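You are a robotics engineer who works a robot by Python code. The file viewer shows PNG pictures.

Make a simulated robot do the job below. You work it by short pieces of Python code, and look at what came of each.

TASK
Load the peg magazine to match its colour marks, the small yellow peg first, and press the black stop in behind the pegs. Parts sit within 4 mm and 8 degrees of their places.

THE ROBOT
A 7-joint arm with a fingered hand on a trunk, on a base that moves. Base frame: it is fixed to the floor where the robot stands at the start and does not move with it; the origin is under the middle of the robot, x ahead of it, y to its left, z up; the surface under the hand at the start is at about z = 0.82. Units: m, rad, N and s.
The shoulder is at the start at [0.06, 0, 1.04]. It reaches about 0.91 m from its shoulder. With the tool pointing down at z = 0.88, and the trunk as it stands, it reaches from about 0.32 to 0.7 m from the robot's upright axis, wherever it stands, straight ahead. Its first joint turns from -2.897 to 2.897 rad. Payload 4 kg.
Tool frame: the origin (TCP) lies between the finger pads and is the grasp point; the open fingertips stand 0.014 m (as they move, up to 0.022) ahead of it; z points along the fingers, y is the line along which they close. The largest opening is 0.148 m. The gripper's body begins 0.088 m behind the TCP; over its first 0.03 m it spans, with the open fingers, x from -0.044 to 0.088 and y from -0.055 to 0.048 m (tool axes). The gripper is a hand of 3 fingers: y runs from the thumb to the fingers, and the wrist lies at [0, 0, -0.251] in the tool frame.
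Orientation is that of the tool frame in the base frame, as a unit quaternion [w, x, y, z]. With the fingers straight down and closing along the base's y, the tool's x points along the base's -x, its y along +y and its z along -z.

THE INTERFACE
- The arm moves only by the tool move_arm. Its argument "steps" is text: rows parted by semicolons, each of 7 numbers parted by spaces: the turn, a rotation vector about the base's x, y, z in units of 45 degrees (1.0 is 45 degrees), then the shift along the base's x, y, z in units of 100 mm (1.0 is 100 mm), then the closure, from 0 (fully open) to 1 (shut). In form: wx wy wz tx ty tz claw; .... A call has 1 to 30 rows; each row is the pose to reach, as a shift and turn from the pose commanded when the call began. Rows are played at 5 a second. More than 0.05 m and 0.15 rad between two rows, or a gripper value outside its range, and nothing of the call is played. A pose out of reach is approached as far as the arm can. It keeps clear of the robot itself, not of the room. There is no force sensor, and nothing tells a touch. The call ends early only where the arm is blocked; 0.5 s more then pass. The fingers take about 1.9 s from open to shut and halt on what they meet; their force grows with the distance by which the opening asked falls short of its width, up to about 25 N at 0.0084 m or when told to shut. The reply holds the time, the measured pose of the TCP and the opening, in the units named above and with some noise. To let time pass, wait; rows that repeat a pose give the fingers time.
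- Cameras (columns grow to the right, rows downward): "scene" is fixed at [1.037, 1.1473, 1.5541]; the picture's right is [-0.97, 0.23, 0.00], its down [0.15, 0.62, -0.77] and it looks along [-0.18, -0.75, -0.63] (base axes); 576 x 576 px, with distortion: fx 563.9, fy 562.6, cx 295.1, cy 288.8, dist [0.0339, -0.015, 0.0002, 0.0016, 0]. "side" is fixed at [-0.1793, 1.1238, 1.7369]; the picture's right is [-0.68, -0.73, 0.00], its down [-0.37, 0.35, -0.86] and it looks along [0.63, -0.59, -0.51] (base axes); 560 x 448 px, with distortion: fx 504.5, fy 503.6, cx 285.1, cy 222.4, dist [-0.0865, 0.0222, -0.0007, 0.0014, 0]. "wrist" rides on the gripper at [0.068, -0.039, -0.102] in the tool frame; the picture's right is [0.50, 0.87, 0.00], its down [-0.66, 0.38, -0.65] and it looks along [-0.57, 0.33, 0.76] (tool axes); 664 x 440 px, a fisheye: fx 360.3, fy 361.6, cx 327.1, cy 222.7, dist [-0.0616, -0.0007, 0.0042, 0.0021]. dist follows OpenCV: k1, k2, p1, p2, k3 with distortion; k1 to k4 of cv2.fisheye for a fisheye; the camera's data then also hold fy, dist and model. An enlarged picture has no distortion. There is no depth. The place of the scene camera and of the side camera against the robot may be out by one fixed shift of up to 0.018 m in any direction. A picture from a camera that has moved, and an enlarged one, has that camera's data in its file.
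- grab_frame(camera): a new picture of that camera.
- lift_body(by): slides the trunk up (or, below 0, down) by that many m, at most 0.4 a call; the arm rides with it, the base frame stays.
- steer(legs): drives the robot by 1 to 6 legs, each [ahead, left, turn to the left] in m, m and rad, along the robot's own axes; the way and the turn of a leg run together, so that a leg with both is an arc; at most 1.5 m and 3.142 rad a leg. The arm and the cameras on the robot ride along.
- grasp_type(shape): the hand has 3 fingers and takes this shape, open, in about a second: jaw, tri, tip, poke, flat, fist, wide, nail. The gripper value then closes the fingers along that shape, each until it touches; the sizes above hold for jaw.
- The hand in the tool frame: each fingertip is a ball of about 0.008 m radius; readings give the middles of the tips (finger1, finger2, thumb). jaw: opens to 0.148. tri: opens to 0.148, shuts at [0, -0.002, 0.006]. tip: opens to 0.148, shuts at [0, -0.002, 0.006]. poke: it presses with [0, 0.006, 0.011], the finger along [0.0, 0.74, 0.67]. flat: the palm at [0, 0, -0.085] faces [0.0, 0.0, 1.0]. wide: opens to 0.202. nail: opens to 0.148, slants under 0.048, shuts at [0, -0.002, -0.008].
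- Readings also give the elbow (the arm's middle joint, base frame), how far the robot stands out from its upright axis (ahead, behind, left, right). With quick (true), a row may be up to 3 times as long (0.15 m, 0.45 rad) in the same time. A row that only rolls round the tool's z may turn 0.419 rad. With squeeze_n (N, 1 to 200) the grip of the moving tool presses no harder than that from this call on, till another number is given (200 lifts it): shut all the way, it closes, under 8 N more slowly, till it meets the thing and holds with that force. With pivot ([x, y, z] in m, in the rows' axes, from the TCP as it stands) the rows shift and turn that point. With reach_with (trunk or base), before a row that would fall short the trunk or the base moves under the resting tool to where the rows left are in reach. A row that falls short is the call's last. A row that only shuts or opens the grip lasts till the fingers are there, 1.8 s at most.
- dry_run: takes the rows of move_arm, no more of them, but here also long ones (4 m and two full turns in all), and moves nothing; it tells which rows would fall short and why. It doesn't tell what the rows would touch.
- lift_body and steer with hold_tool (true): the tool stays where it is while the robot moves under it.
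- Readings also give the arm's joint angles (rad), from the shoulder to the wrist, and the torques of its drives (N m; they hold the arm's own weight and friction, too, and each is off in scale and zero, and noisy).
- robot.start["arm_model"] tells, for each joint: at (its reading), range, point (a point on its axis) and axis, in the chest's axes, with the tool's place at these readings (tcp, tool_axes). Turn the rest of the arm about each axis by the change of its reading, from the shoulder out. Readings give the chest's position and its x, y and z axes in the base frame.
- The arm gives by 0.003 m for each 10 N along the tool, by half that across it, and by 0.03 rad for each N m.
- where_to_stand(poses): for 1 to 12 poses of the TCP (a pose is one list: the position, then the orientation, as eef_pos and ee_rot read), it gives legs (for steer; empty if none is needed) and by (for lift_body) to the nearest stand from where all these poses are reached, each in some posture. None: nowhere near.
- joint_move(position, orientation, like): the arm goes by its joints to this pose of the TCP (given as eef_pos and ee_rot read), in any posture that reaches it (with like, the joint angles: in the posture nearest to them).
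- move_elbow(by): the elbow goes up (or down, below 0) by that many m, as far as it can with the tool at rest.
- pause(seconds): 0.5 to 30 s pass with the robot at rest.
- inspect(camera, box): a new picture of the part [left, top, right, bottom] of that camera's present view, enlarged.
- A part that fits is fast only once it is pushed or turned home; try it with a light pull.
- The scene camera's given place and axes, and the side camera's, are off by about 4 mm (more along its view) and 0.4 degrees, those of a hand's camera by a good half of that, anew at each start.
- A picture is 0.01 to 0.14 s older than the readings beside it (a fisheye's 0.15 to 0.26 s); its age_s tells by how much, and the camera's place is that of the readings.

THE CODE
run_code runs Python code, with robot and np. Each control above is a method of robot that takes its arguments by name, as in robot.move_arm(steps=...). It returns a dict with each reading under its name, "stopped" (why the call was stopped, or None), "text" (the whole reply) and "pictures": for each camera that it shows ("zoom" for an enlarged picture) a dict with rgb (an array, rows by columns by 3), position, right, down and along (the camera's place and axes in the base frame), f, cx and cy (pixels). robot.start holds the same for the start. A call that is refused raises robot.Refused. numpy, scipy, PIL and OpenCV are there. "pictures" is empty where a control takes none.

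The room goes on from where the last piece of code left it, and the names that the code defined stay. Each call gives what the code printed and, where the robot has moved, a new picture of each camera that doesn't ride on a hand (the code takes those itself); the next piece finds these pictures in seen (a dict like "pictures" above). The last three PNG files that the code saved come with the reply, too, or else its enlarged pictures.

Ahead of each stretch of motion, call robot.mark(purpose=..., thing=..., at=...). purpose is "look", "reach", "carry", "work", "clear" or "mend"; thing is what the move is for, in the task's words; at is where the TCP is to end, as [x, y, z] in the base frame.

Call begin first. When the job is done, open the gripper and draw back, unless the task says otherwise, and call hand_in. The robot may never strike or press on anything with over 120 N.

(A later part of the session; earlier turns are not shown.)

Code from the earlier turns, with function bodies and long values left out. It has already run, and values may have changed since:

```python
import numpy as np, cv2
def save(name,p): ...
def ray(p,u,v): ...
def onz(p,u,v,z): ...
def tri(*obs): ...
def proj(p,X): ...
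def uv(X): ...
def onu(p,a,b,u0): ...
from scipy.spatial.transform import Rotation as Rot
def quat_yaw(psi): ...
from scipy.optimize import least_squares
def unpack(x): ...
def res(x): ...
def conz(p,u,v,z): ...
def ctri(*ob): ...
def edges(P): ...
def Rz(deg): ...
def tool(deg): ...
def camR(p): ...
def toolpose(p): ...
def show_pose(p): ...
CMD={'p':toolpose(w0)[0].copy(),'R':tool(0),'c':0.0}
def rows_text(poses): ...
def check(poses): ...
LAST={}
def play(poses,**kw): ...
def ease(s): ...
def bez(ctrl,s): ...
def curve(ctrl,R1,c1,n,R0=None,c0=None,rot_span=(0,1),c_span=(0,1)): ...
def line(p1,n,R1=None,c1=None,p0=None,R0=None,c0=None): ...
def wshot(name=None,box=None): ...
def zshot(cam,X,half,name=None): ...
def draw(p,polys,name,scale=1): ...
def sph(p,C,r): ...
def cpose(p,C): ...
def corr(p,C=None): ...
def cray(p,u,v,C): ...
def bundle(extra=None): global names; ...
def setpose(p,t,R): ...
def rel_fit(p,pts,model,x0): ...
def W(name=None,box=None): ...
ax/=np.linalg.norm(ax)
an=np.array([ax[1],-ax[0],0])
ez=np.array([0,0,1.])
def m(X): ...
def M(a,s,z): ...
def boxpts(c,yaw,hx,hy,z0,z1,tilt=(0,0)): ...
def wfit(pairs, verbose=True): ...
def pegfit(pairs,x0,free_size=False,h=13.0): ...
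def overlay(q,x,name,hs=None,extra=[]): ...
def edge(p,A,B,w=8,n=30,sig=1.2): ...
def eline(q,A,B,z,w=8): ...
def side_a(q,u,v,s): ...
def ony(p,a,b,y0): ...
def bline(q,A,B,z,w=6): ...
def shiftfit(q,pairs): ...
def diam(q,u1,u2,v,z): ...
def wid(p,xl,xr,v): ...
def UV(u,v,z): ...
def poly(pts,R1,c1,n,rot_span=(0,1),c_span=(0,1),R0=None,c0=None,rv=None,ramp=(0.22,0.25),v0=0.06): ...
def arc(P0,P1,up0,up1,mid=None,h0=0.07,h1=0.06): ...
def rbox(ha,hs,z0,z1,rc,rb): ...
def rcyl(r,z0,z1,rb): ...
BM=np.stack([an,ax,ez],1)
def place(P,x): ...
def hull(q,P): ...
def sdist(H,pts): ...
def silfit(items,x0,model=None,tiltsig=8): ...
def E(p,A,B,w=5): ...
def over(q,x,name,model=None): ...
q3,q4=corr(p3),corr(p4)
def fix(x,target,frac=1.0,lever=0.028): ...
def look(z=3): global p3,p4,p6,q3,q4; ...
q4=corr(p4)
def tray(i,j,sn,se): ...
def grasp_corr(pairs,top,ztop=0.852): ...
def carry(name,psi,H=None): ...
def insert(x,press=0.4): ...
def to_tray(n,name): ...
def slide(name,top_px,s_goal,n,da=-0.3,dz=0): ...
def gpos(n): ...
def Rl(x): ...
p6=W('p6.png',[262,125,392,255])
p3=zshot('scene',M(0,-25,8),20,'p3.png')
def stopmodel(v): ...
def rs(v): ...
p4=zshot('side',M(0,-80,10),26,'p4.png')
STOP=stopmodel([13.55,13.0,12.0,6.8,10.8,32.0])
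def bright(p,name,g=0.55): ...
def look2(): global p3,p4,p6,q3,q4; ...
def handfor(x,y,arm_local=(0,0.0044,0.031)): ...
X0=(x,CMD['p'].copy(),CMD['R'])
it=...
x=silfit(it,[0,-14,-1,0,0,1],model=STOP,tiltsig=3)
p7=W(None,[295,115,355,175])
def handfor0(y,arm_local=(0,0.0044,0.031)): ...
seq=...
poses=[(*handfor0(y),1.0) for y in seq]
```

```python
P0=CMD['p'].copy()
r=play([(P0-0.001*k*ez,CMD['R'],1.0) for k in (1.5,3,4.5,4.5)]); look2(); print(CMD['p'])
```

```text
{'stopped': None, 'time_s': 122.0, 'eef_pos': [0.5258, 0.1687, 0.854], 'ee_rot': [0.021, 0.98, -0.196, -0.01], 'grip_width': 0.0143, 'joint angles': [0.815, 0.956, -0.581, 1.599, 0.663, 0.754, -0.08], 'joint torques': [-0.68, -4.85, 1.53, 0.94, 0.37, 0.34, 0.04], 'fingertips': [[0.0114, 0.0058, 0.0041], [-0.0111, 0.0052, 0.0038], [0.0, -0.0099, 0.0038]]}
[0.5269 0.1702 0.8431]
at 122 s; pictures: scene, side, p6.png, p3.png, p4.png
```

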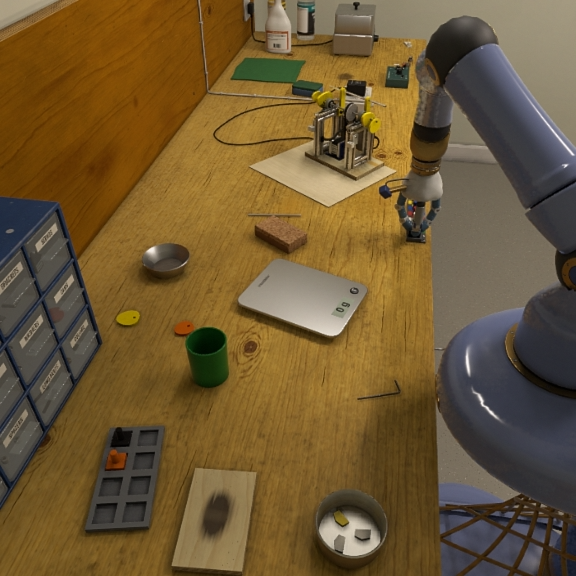

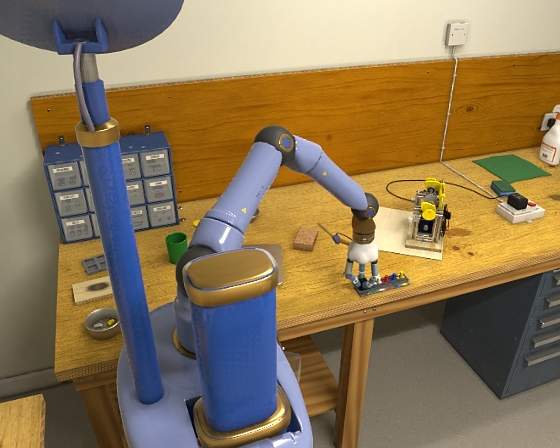

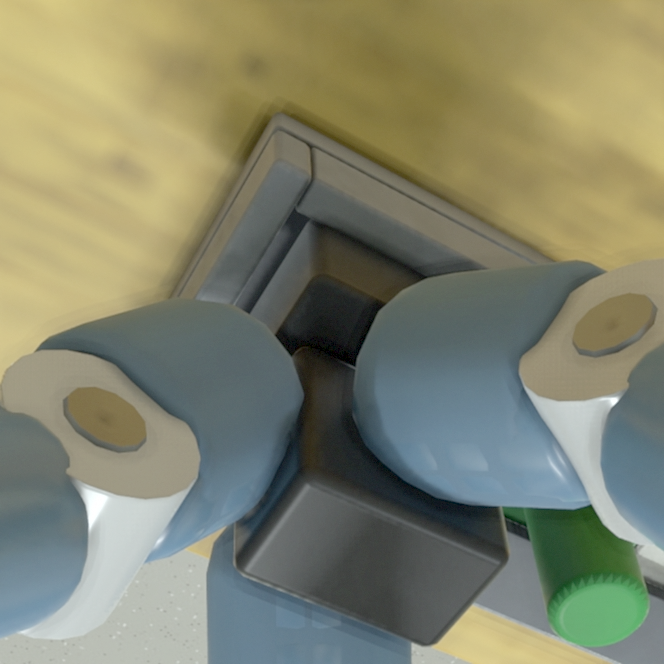

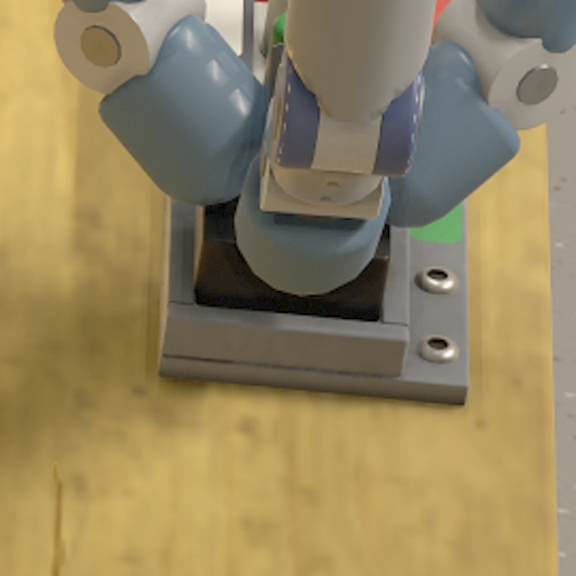

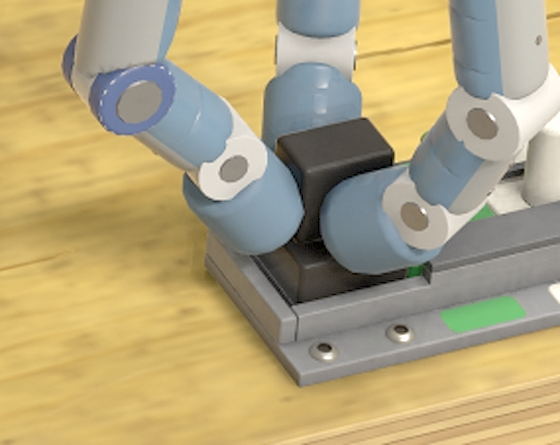

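```python
AM=robot.start['arm_model']
def jac(r):
    qv=np.array(r['joint angles']); pts=[np.array(p,float) for p in AM['point']]; axs=[np.array(a,float) for a in AM['axis']]; tcp=np.array(AM['tcp'],float)
    for i in range(7):
        Ri=Rot.from_rotvec(axs[i]*(qv[i]-AM['at'][i]))
        for j in range(i+1,7): pts[j]=pts[i]+Ri.apply(pts[j]-pts[i]); axs[j]=Ri.apply(axs[j])
        tcp=pts[i]+Ri.apply(tcp-pts[i])
    C=np.array(r['chest axes']).T
    return np.array([C@np.cross(a,tcp-p) for a,p in zip(axs,pts)])
FREE=np.array([0.2,-17.4,-3.6,-4.3,0.07,0.03,-0.04])
def force(r):
    J=jac(r); F=np.linalg.lstsq(J,np.array(r['joint torques'])-FREE,rcond=None)[0]; print('force on stop a,s,z',(BM.T@F).round(1),'chest z',r['chest position'][2]); return F
force(LAST['r'])
wf=wfit([(p6,(13.6,0,0),296,209),(p6,(17.1,3.6,0),278,158),(p6,(17.1,0,0),314,176)]); q6=wf(p6)
itw=[(q6,'f',E(p6,(248,582),(412,643),4)),(q6,'f',E(p6,(442,637),(502,572),4)),(q6,'f',E(p6,(234,535),(235,570),3)),(q6,'f',E(p6,(503,515),(507,555),3))]
it=[(q3,'b',E(p3,(195,290),(203,215),3)),(q3,'b',E(p3,(383,305),(389,262),3)),(q4,'f',E(p4,(284,135),(358,118),4)),(q4,'f',E(p4,(370,123),(389,145),3))]
def silfit2(items,x0,sig):
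    def rs(x):
        out=[(x-np.array(x0))/np.array(sig)]
        for q,part,pts in items:
            P=place(STOP[part],x); rng=(P[0]-q['position'])@q['along']; out.append(sdist(hull(q,P),np.array(pts,float))*rng/q['f']*1000/0.15)
        return np.concatenate(out)
    s=least_squares(rs,np.array(x0,float),jac=lambda x:np.stack([(rs(x+d)-rs(x-d))/0.1 for d in np.eye(6)*0.05],1)); print(s.x.round(2),np.sqrt(np.diag(np.linalg.inv(s.jac.T@s.jac))).round(2),(s.fun[6:]*0.15).round(2)); return s.x
x=silfit2(it,[0,-14.8,-2,0,0,0],[0.1,0.7,5,0.5,3,3]); xw=silfit2(itw,[0,-14.8,-2,0,0,0],[0.1,0.7,5,0.5,3,3])
over(q4,x,'p4o.png',STOP); over(q3,x,'p3o.png',STOP)
p7=W(None,[295,115,355,175]); bright(p7,'p7.png')
```

```text
force on stop a,s,z [  1.6  -0.1 -27. ] chest z 1.1386
wfit [-0.0032  0.0002  0.0007 -0.0001  0.0008 -0.001 ] 0.8426885109886394
[ -0.23 -15.47  -2.41  -1.68  -1.28   0.98] [0.08 0.35 0.29 0.33 0.81 0.82] [-0.16 -0.66 -0.19 -0.16 -0.08  0.01 -0.02  0.06]
[ -0.02 -15.68  -7.93   0.32   0.82  -4.4 ] [0.1  0.37 0.38 0.44 0.71 0.72] [ 0.23  0.02  0.22 -0.23 -0.23 -0.23  0.03 -0.22]
at 122 s; pictures: p4o.png, p3o.png, p7.png
```

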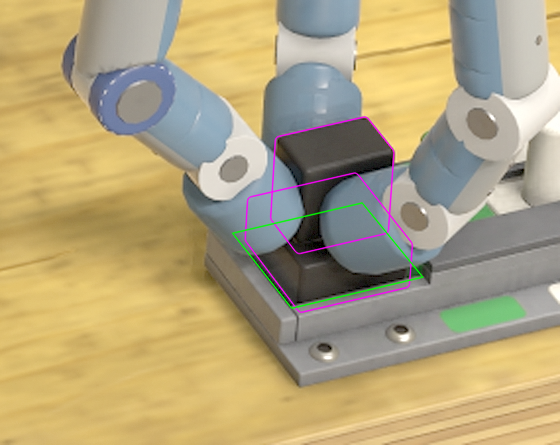

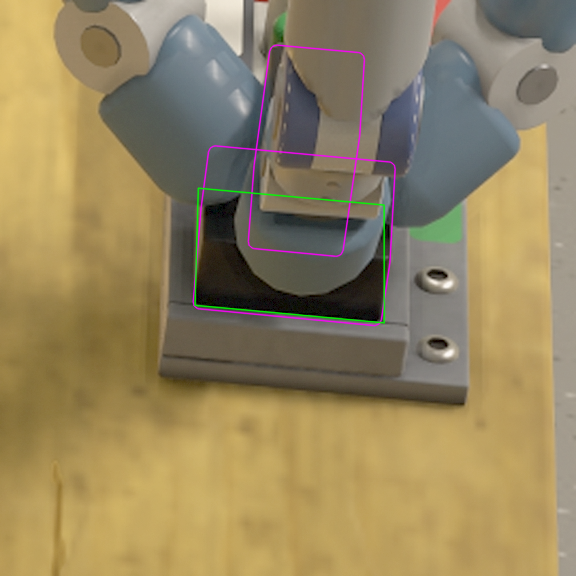

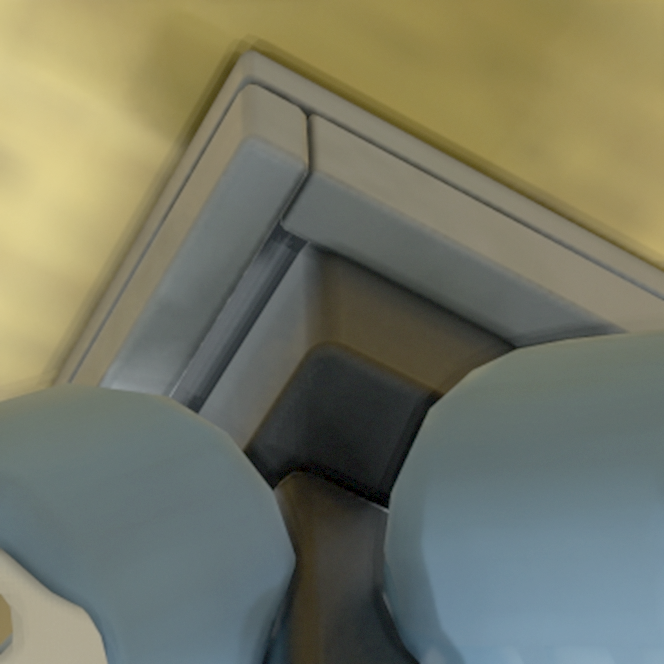

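```python
P0=CMD['p'].copy()
r=play([(P0-0.001*k*ez,CMD['R'],1.0) for k in (1.5,3,4.5,6,6)]); force(r); look2(); print(CMD['p'])
print(edge(p4,(286,140),(356,124),14))
```

```text
{'stopped': None, 'time_s': 123.1, 'eef_pos': [0.5263, 0.1688, 0.8529], 'ee_rot': [0.023, 0.98, -0.197, -0.006], 'grip_width': 0.0154, 'joint angles': [0.824, 0.955, -0.572, 1.6, 0.672, 0.745, -0.089], 'joint torques': [0.07, -0.46, 2.82, 2.93, 0.18, 0.18, -0.03], 'fingertips': [[0.0118, 0.006, 0.003], [-0.0111, 0.0052, 0.0038], [-0.0001, -0.0108, 0.0038]]}
force on stop a,s,z [  1.   -1.  -36.2] chest z 1.1394
[0.5269 0.1702 0.8371]
(array([285.7385, 138.856 ]), array([355.6252, 122.36  ]), 0.17)
at 123 s; pictures: scene, side, p6.png, p3.png, p4.png
```

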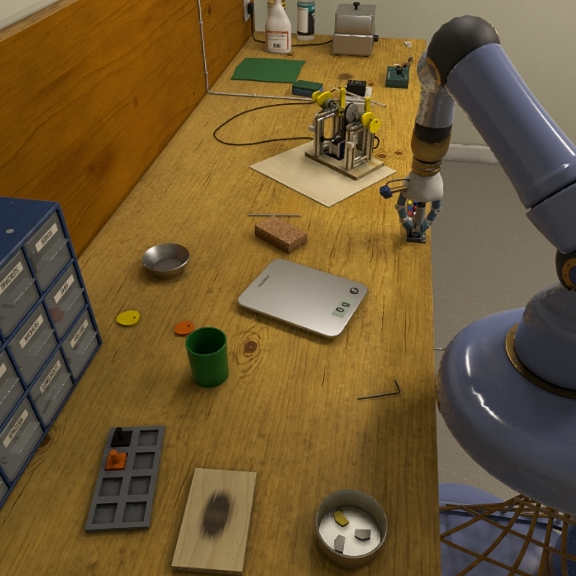

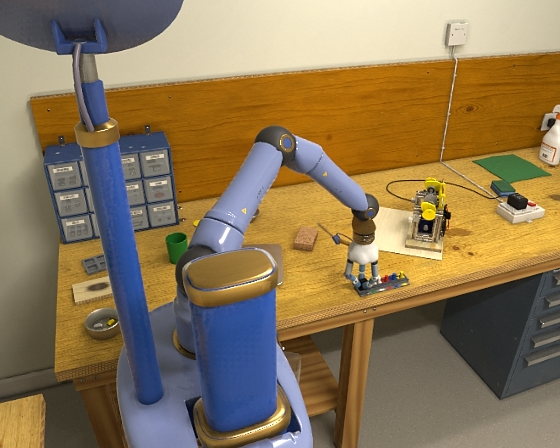

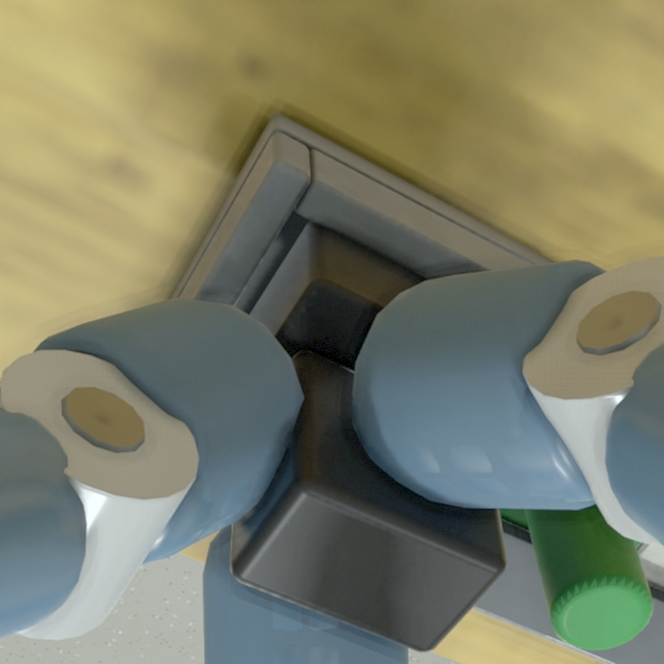

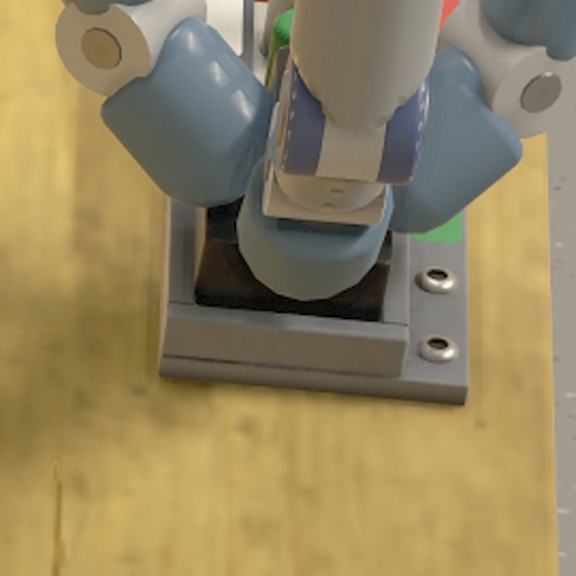

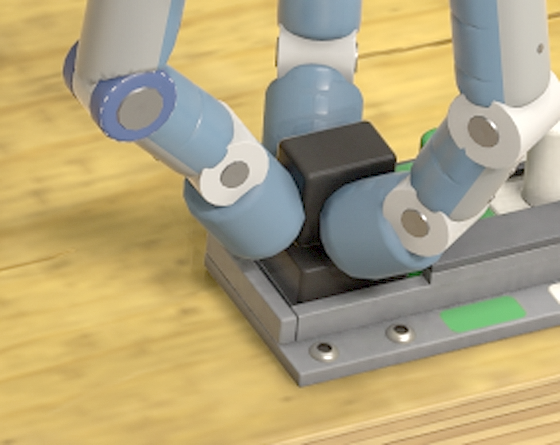

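```python
PB,RB=CMD['p'].copy(),CMD['R']
def rock(da,ts,dz=0,ds=0,ta=0): return (PB+(da*an+ds*ax+dz*ez)/1000, Rot.from_rotvec(np.radians(ts)*ax+np.radians(ta)*an)*RB,1.0)
r=play([rock(1.0,0.7),rock(2.0,1.4),rock(3.0,2.0),rock(3.0,2.0)]); force(r); look2()
print(edge(p4,(286,140),(356,124),14))
```

```text
{'stopped': None, 'time_s': 124.2, 'eef_pos': [0.5265, 0.1682, 0.8519], 'ee_rot': [0.023, 0.98, -0.196, -0.023], 'grip_width': 0.0161, 'joint angles': [0.791, 0.969, -0.597, 1.588, 0.649, 0.754, -0.051], 'joint torques': [-2.97, -0.12, 5.79, 2.12, 1.1, 0.55, 0.04], 'fingertips': [[0.0118, 0.006, 0.003], [-0.0122, 0.005, 0.0039], [-0.0001, -0.0108, 0.0038]]}
force on stop a,s,z [  6.   -0.1 -38.9] chest z 1.1396
(array([285.6025, 138.261 ]), array([355.4712, 121.6867]), 0.19)
at 124 s; pictures: scene, side, p6.png, p3.png, p4.png
```

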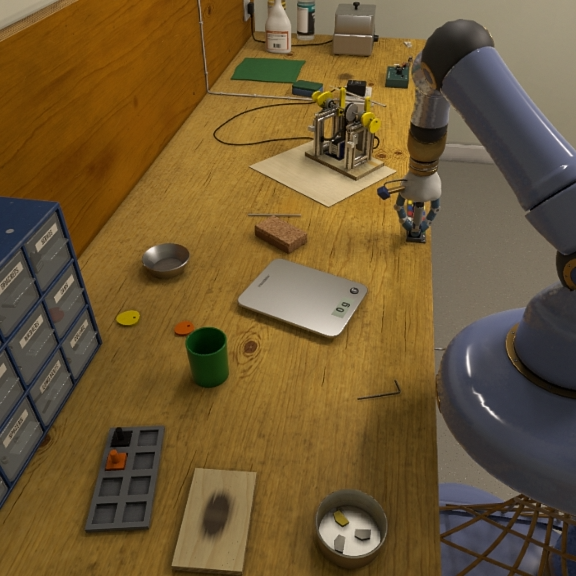

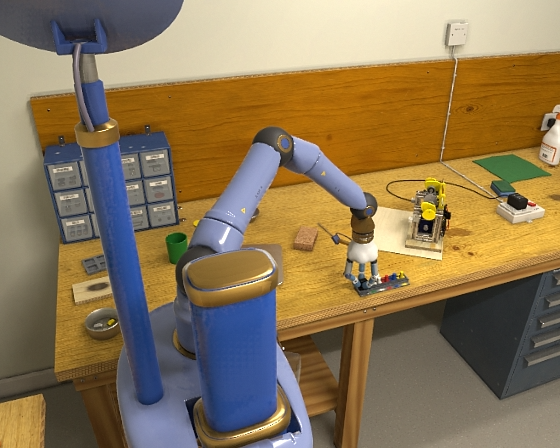

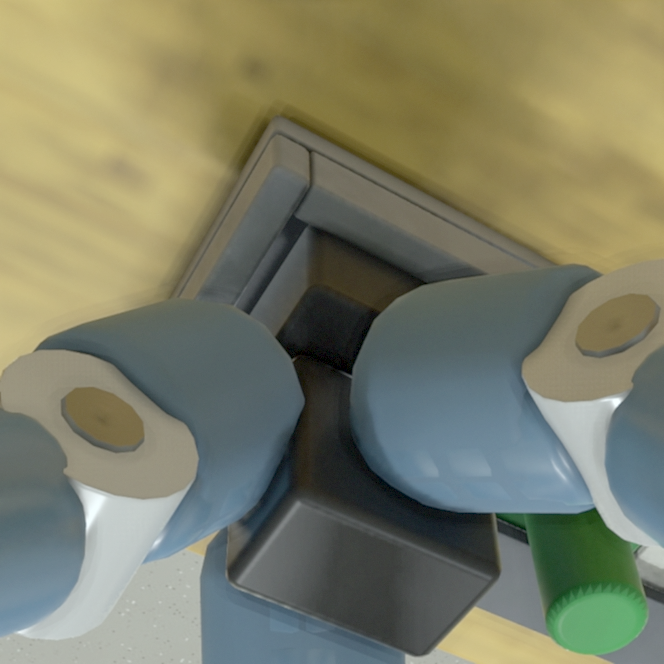

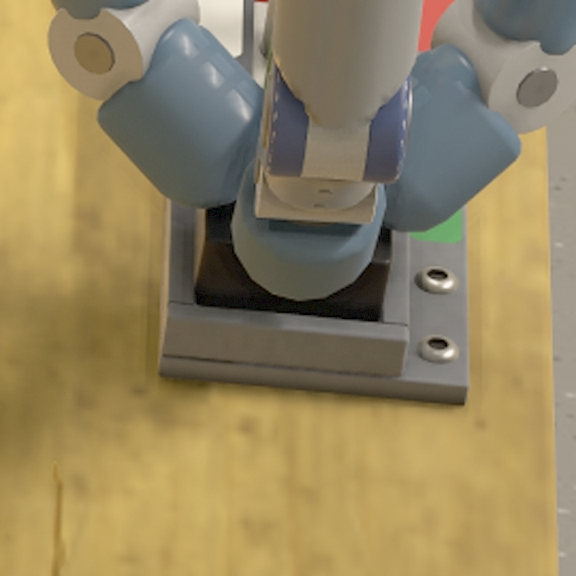

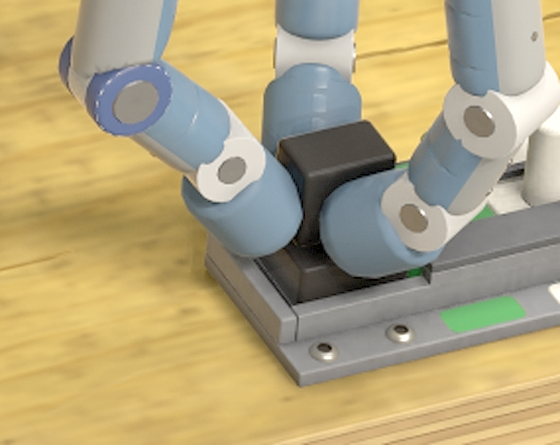

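```python
r=play([rock(1.8,1.5,-1.5),rock(0.8,1.0,-3.5),rock(0.3,0.8,-5.5),rock(0.3,0.8,-7.5),rock(0.3,0.8,-7.5)]); force(r); look2()
print(edge(p4,(286,145),(356,129),18))
```

```text
{'stopped': None, 'time_s': 125.2, 'eef_pos': [0.5252, 0.1679, 0.8516], 'ee_rot': [0.025, 0.98, -0.196, -0.012], 'grip_width': 0.0171, 'joint angles': [0.815, 0.963, -0.579, 1.592, 0.663, 0.745, -0.077], 'joint torques': [-0.47, 8.02, 6.46, 6.11, 0.44, 0.24, -0.04], 'fingertips': [[0.0122, 0.0047, 0.0036], [-0.0123, 0.0039, 0.0035], [-0.0001, -0.0108, 0.0038]]}
force on stop a,s,z [  2.4  -2.1 -54.9] chest z 1.1396
(array([284.9641, 140.4679]), array([354.8476, 123.9583]), 0.19)
at 125 s; pictures: scene, side, p6.png, p3.png, p4.png
```

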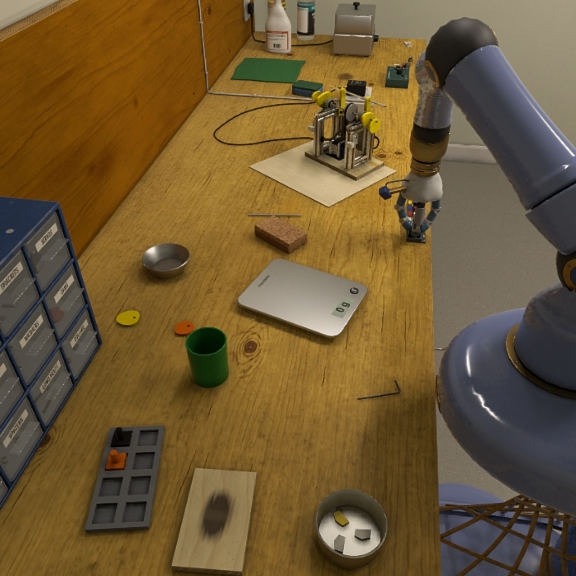

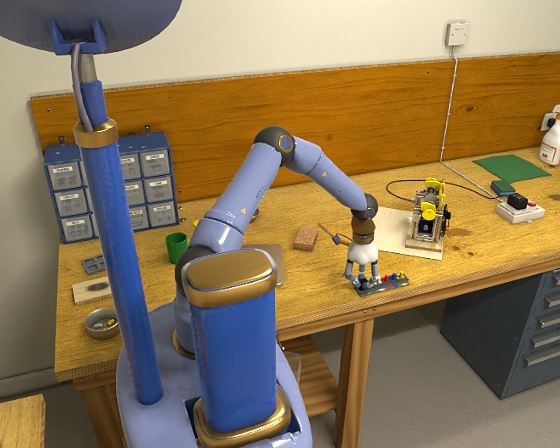

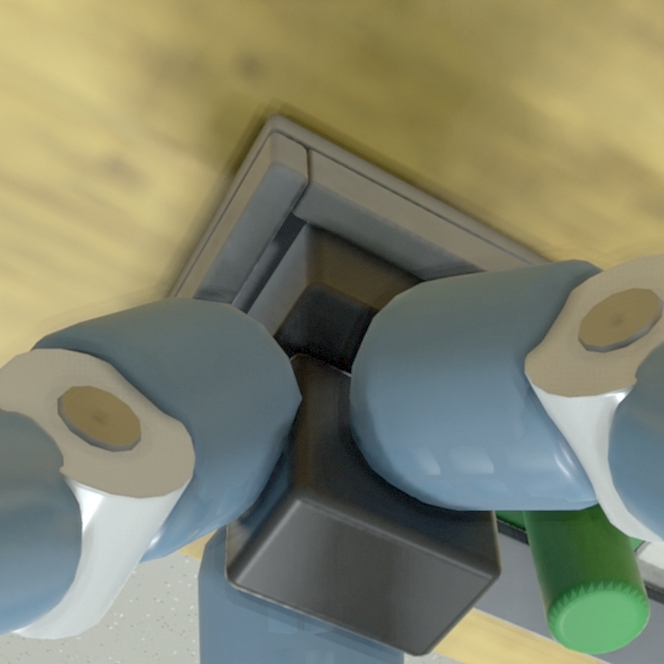

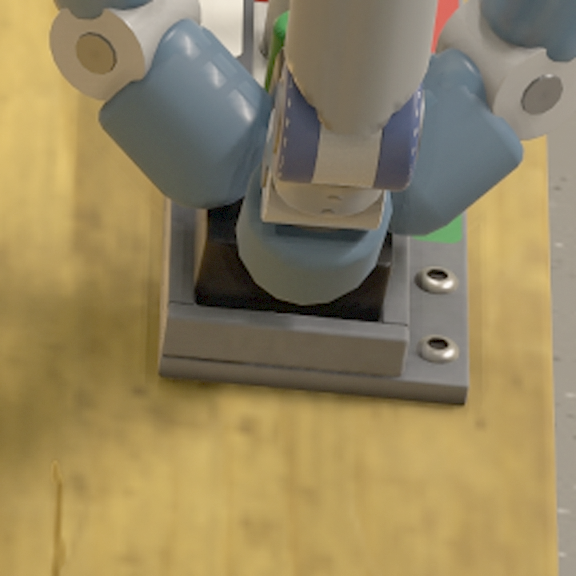

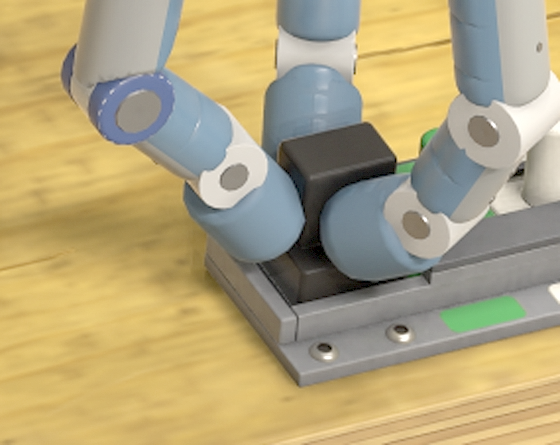

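```python
p7=W(None,[295,115,365,185]); p7['rgb']=bright(p7,'p7.png',0.5)
p8=zshot('side',M(-5,-14,10),9); p8['rgb']=bright(p8,'p8.png',0.5)
p9=zshot('scene',M(0,-5,4),9); p9['rgb']=bright(p9,'p9.png',0.5)
```

```text
at 125 s; pictures: p7.png, p8.png, p9.png
```

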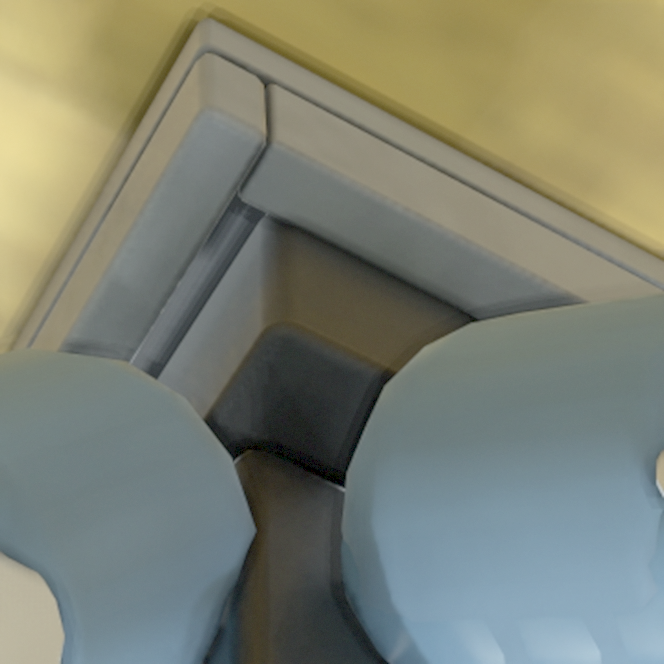

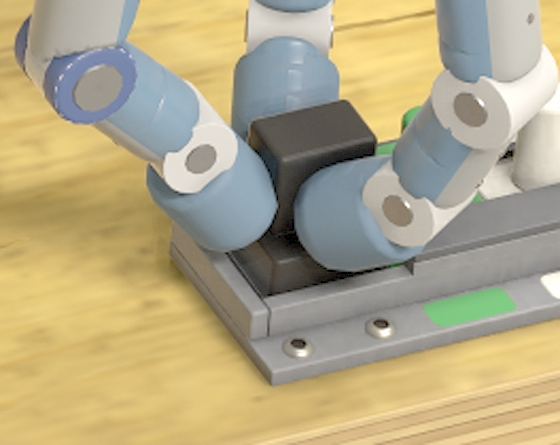

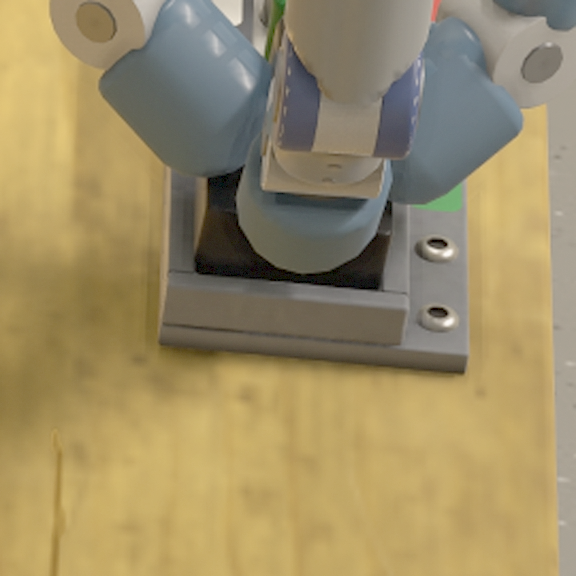

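```python
wf=wfit([(p7,(13.6,0,0),237,194),(p7,(17.1,3.6,0),203,105),(p7,(17.1,0,0),268,142),(p7,(17.1,3.6,-10.2),205,15)]); q7=wf(p7); q6=wf(p6)
print('wall foot');eline(q7,(290,91),(630,280),-7,5)
print('wall top outer');eline(q7,(285,150),(560,293),0,6)
print('wall/stop line');eline(q7,(285,225),(460,314),0,6)
print('base top far edge');eline(q7,(302,328),(378,368),9.5,6)
print('rear wall inner');eline(q7,(228,208),(140,350),0,5)
print('base rear/bottom');eline(q7,(255,228),(168,365),-2.5,5)
print('base top rear edge');eline(q7,(260,338),(212,410),9.3,6)
print('fin top near edge');eline(q6,(240,592),(405,652),28.5,4)
print('fin top front edge');eline(q6,(435,647),(494,582),28.5,4)
q9=corr(p9)
for nm,A,B in (('left',(196,255),(205,185)),('right',(384,280),(391,240))): print(nm,edge(p9,A,B,4))
```

```text
wfit [-0.0041 -0.0004  0.0119 -0.0004  0.001  -0.001 ] 7.290877449309925
wall foot
[289.5  92. ] [632.8 274.9] 0.15 -> [16.82 -1.4 ] [ 16.87 -22.56] ang 0.14
wall top outer
[287.3 145.6] [562.3 288.6] 0.06 -> [17.28 -0.88] [ 17.36 -16.83] ang 0.29
wall/stop line
[287.3 220.5] [462.2 309.6] 0.08 -> [13.82 -2.87] [ 13.86 -13.08] ang 0.22
base top far edge
[303.2 325.8] [380.2 363.8] 0.18 -> [13.91 -3.48] [13.93 -7.67] ang 0.27
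rear wall inner
[226.7 207.2] [137.2 348.3] 0.15 -> [12.98  0.08] [3.77 0.22] ang -0.87
base rear/bottom
[254.5 227.7] [166.4 364. ] 0.03 -> [11.49 -2.34] [ 2.29 -2.21] ang -0.81
base top rear edge
[257.6 336.4] [209.7 408.4] 0.09 -> [12.27 -1.97] [ 7.72 -1.91] ang -0.76
fin top near edge
[240.7 590.1] [405.7 650. ] 0.77 -> [-4.65 -5.53] [ -4.09 -21.17] ang 2.05
fin top front edge
[434.8 646.8] [493.9 581.9] 0.17 -> [ -2.55 -23.14] [  6.19 -23.21] ang -0.46
left (array([195.715 , 254.9634]), array([209.1451, 185.5329]), 0.3)
right (array([381.4477, 279.5534]), array([389.0794, 239.6639]), 0.16)
at 125 s; pictures: none, as the robot has not moved
```

```python
robot.mark(purpose='mend',thing='black stop',at=list(PB+0.013*ez))
r=play([rock(0.3,1.2,-2),rock(0.3,2.2,5),rock(0.3,3.6,10.5),rock(0.3,5,13),rock(0.3,5,13)]); force(r); look2()
print(edge(p4,(286,140),(356,124),14))
```

```text
{'stopped': None, 'time_s': 126.5, 'eef_pos': [0.5291, 0.17, 0.853], 'ee_rot': [0.01, 0.98, -0.194, -0.051], 'grip_width': 0.0153, 'joint angles': [0.749, 0.991, -0.635, 1.564, 0.604, 0.794, 0.009], 'joint torques': [0.1, -14.54, -2.55, -2.51, 0.04, 0.67, 0.0], 'fingertips': [[0.0121, 0.0061, 0.0042], [-0.0107, 0.0054, 0.0051], [-0.0003, -0.0098, 0.003]]}
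force on stop a,s,z [-0.7  1.9 -4.9] chest z 1.1387
(array([284.4615, 133.2691]), array([354.4119, 117.052 ]), 0.18)
at 127 s; pictures: scene, side, p6.png, p3.png, p4.png
```

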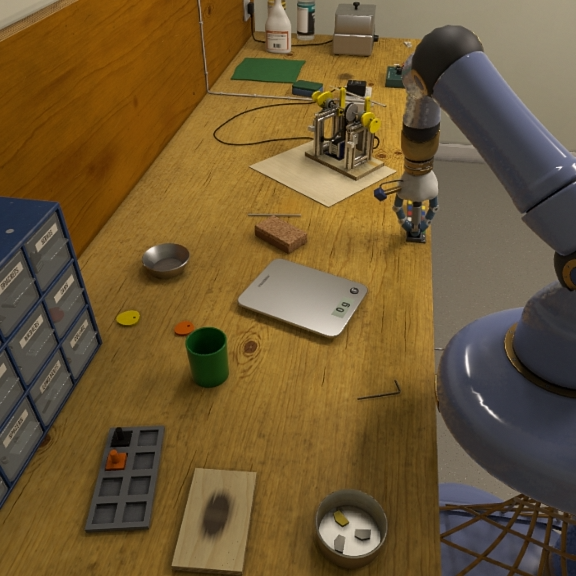

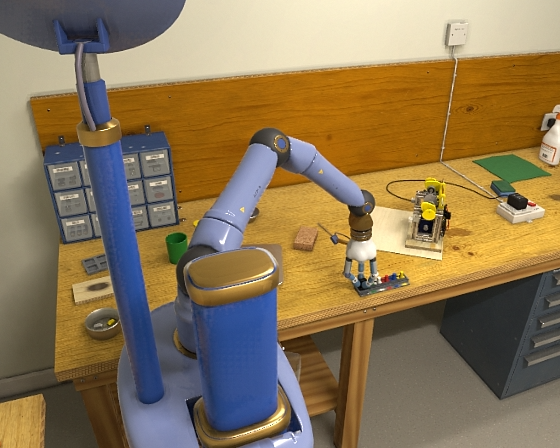

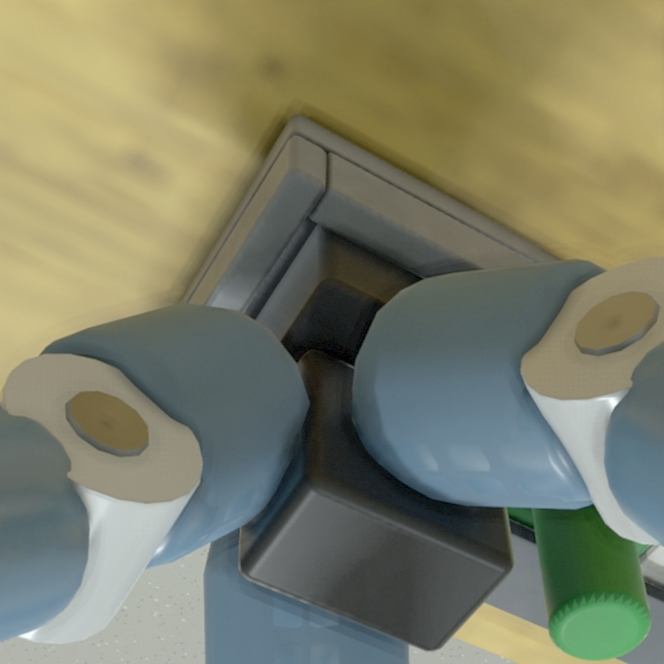

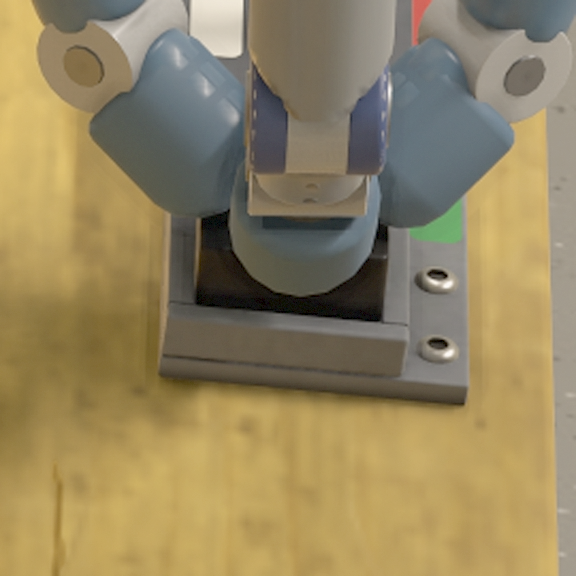

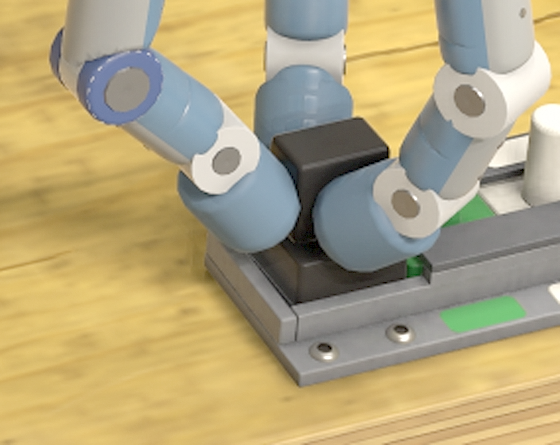

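```python
robot.mark(purpose='work',thing='black stop',at=list(PB+0.011*ez))
r=play([rock(-1.2,5,12.5),rock(-2.5,5,11),rock(-3,5,9),rock(-3,5,7),rock(-3,5,7)]); force(r); look2()
print(edge(p4,(284,140),(354,124),14))
```

```text
{'stopped': None, 'time_s': 127.6, 'eef_pos': [0.5288, 0.1698, 0.8525], 'ee_rot': [0.013, 0.98, -0.192, -0.051], 'grip_width': 0.0153, 'joint angles': [0.75, 0.993, -0.634, 1.566, 0.606, 0.785, 0.005], 'joint torques': [3.11, -6.01, -2.71, 1.86, -0.76, 0.44, 0.04], 'fingertips': [[0.0121, 0.0061, 0.0042], [-0.0106, 0.0051, 0.0038], [0.0001, -0.0098, 0.0038]]}
force on stop a,s,z [ -6.7  -0.2 -21.1] chest z 1.1394
(array([282.5391, 133.6085]), array([352.4944, 117.4129]), 0.2)
at 128 s; pictures: scene, side, p6.png, p3.png, p4.png
```

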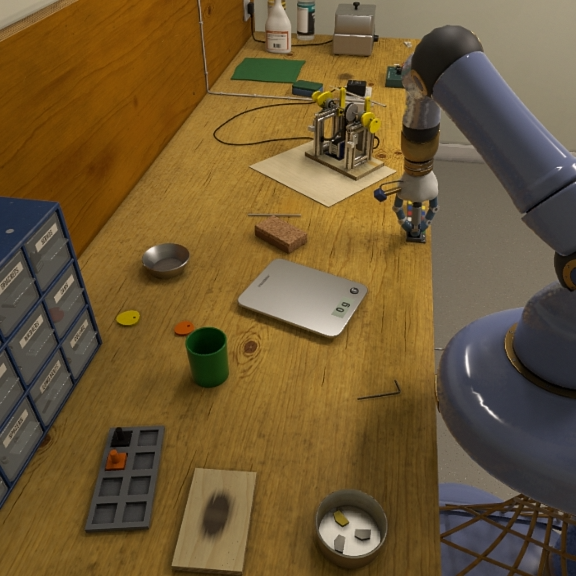

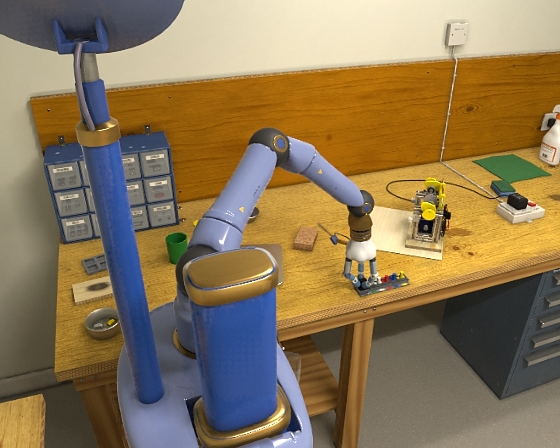

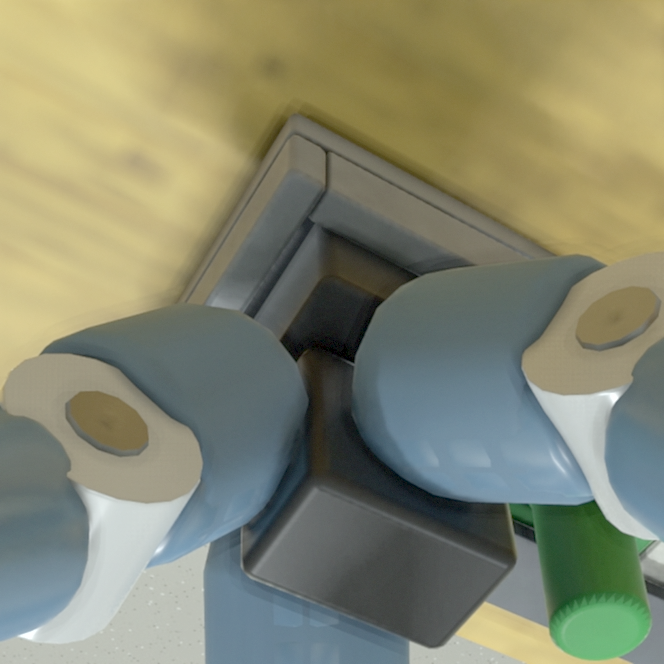

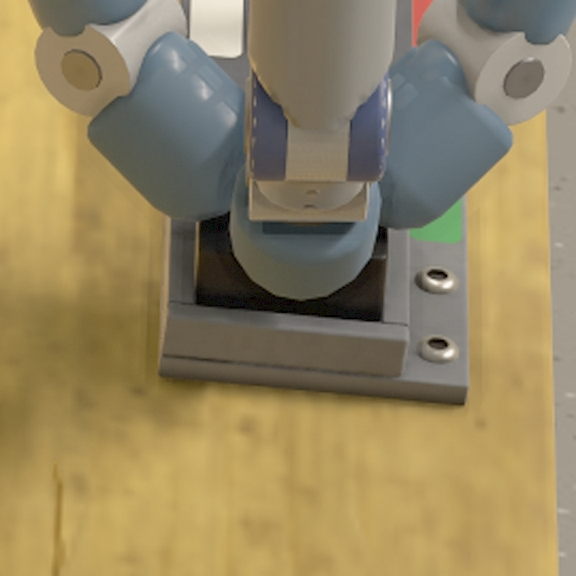

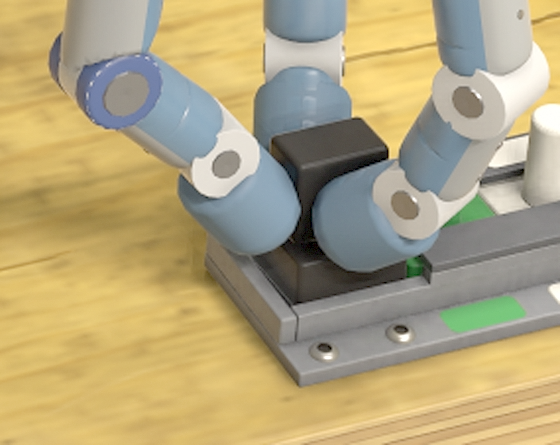

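```python
r=play([rock(-2,4.7,5.5),rock(-1.2,4.4,3.5),rock(-0.8,4.2,1.5),rock(-0.8,4.2,0.5),rock(-0.8,4.2,0.5)]); force(r); look2()
print(edge(p4,(284,142),(354,126),16))
```

```text
{'stopped': None, 'time_s': 128.7, 'eef_pos': [0.5287, 0.1686, 0.8521], 'ee_rot': [0.015, 0.98, -0.193, -0.047], 'grip_width': 0.0155, 'joint angles': [0.756, 0.995, -0.628, 1.56, 0.609, 0.784, 0.002], 'joint torques': [1.42, -0.11, 1.92, 3.27, 0.23, 0.24, 0.05], 'fingertips': [[0.0119, 0.0053, 0.0033], [-0.0105, 0.004, 0.0035], [0.0001, -0.0098, 0.0038]]}
force on stop a,s,z [ -2.4  -1.4 -36.3] chest z 1.1392
(array([282.0854, 133.6238]), array([352.0287, 117.3757]), 0.16)
at 129 s; pictures: scene, side, p6.png, p3.png, p4.png
```

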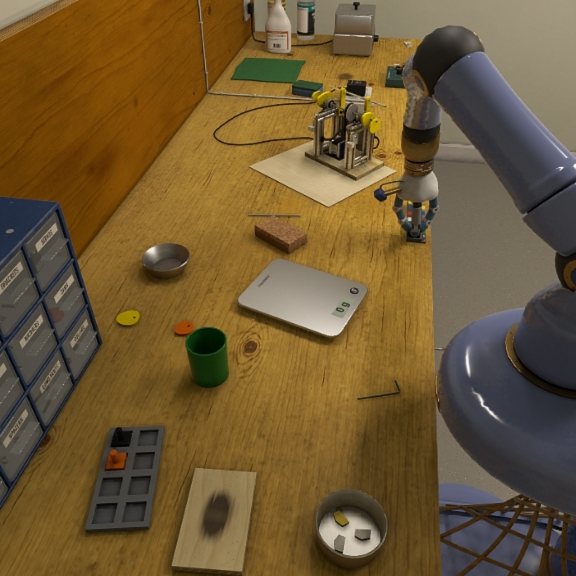

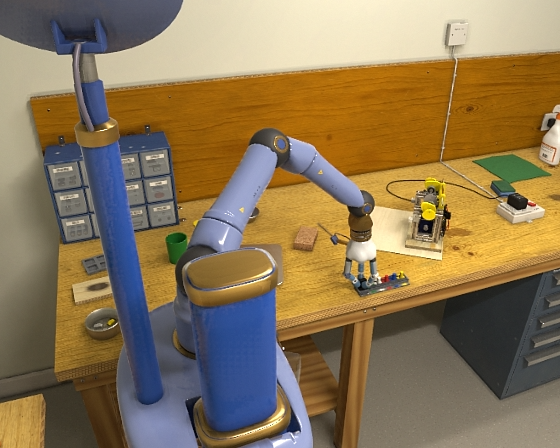

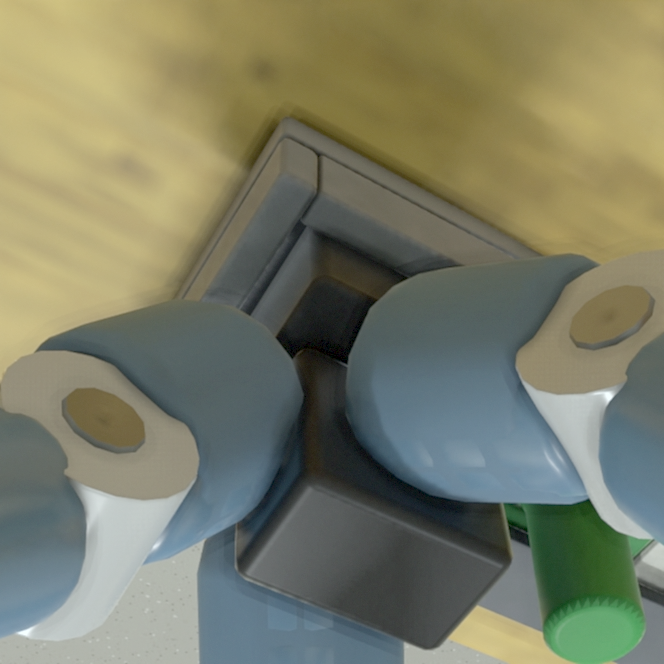

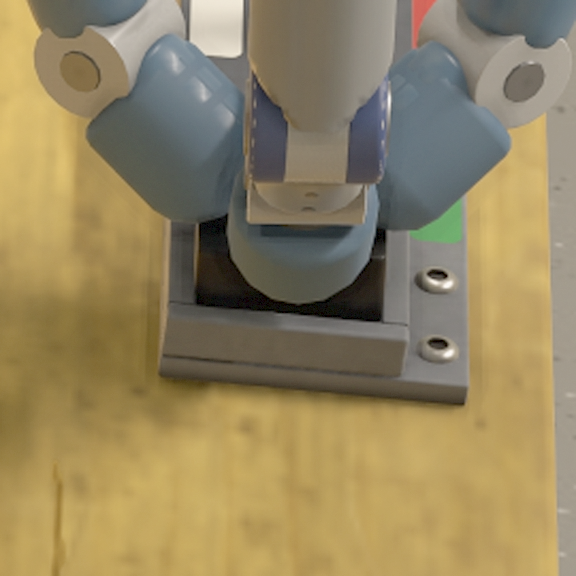

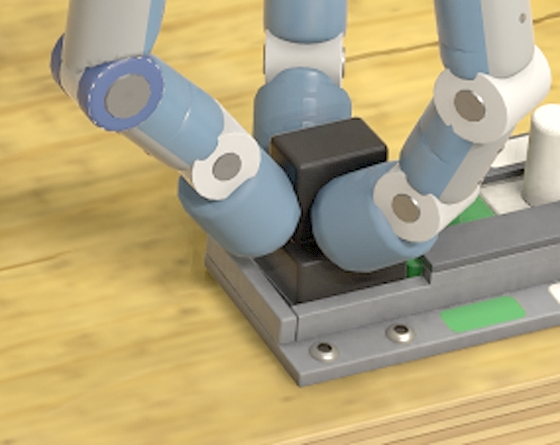

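```python
r=play([rock(-1.2,2.5,0.5),rock(-1.6,0.5,0.5),rock(-2.0,-1.5,0.3),rock(-2.2,-3.2,0),rock(-2.2,-4.2,0),rock(-2.2,-4.2,0)]); force(r); look2()
print(edge(p4,(286,146),(356,130),18))
```

```text
{'stopped': None, 'time_s': 130.0, 'eef_pos': [0.5267, 0.1687, 0.8525], 'ee_rot': [0.026, 0.98, -0.196, 0.019], 'grip_width': 0.0159, 'joint angles': [0.867, 0.932, -0.539, 1.623, 0.716, 0.733, -0.157], 'joint torques': [2.11, 0.7, 0.71, 4.47, -0.49, 0.21, -0.07], 'fingertips': [[0.0144, 0.0048, 0.0038], [-0.0101, 0.004, 0.0039], [0.0001, -0.0098, 0.0038]]}
force on stop a,s,z [ -2.9  -0.2 -36.3] chest z 1.1393
(array([283.1617, 133.5825]), array([353.0853, 117.2481]), 0.16)
at 130 s; pictures: scene, side, p6.png, p3.png, p4.png
```

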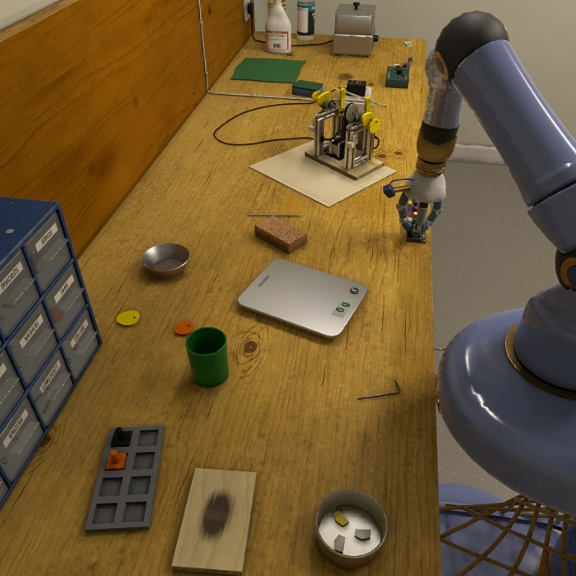

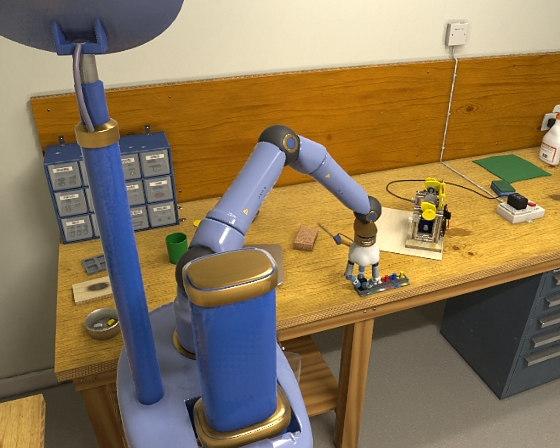

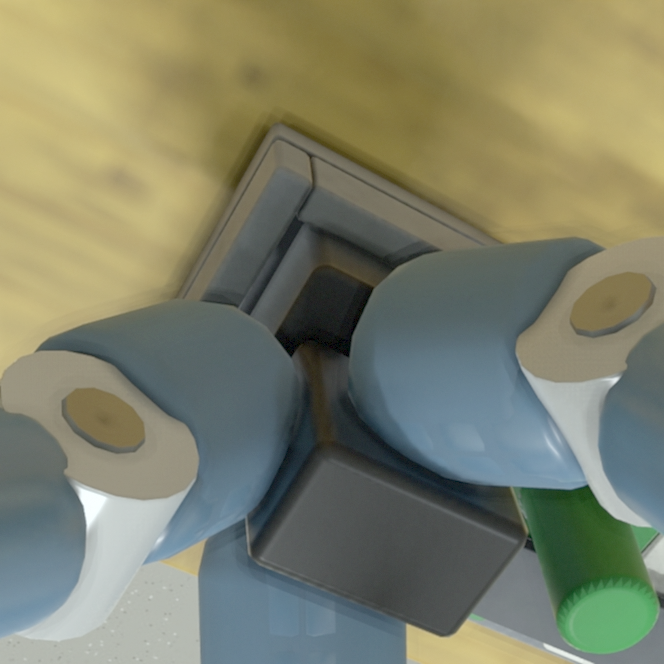

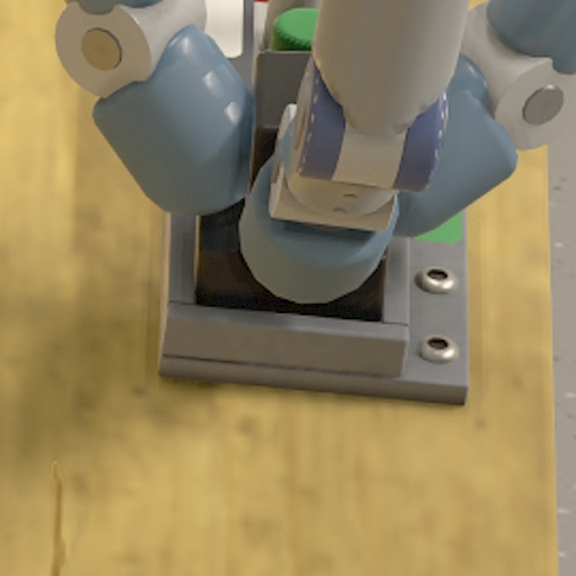

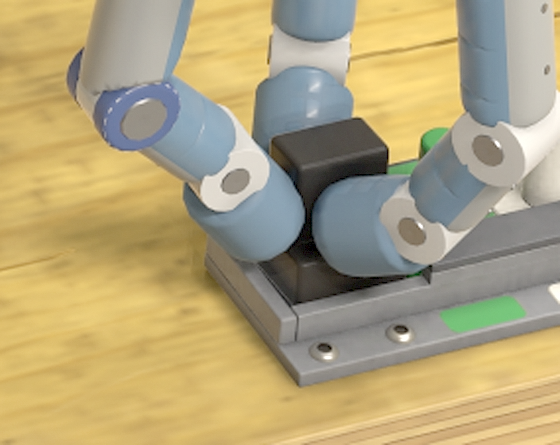

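```python
r=play([rock(-2.5,-4.6,-2),rock(-2.8,-5,-4),rock(-3,-5.2,-6),rock(-3,-5.2,-7.8),rock(-3,-5.2,-7.8)]); force(r); look2()
print(edge(p4,(286,146),(356,130),18))
```

```text
{'stopped': None, 'time_s': 131.1, 'eef_pos': [0.525, 0.1688, 0.8511], 'ee_rot': [0.033, 0.979, -0.198, 0.029], 'grip_width': 0.0165, 'joint angles': [0.887, 0.927, -0.52, 1.635, 0.735, 0.712, -0.182], 'joint torques': [2.89, 8.22, 2.36, 7.34, -0.72, -0.17, -0.09], 'fingertips': [[0.0143, 0.0049, 0.0041], [-0.0096, 0.0042, 0.0018], [0.0004, -0.0111, 0.0037]]}
force on stop a,s,z [ -3.   -2.4 -52.4] chest z 1.1382
(array([283.1387, 133.4819]), array([353.0705, 117.1835]), 0.17)
at 131 s; pictures: scene, side, p6.png, p3.png, p4.png
```

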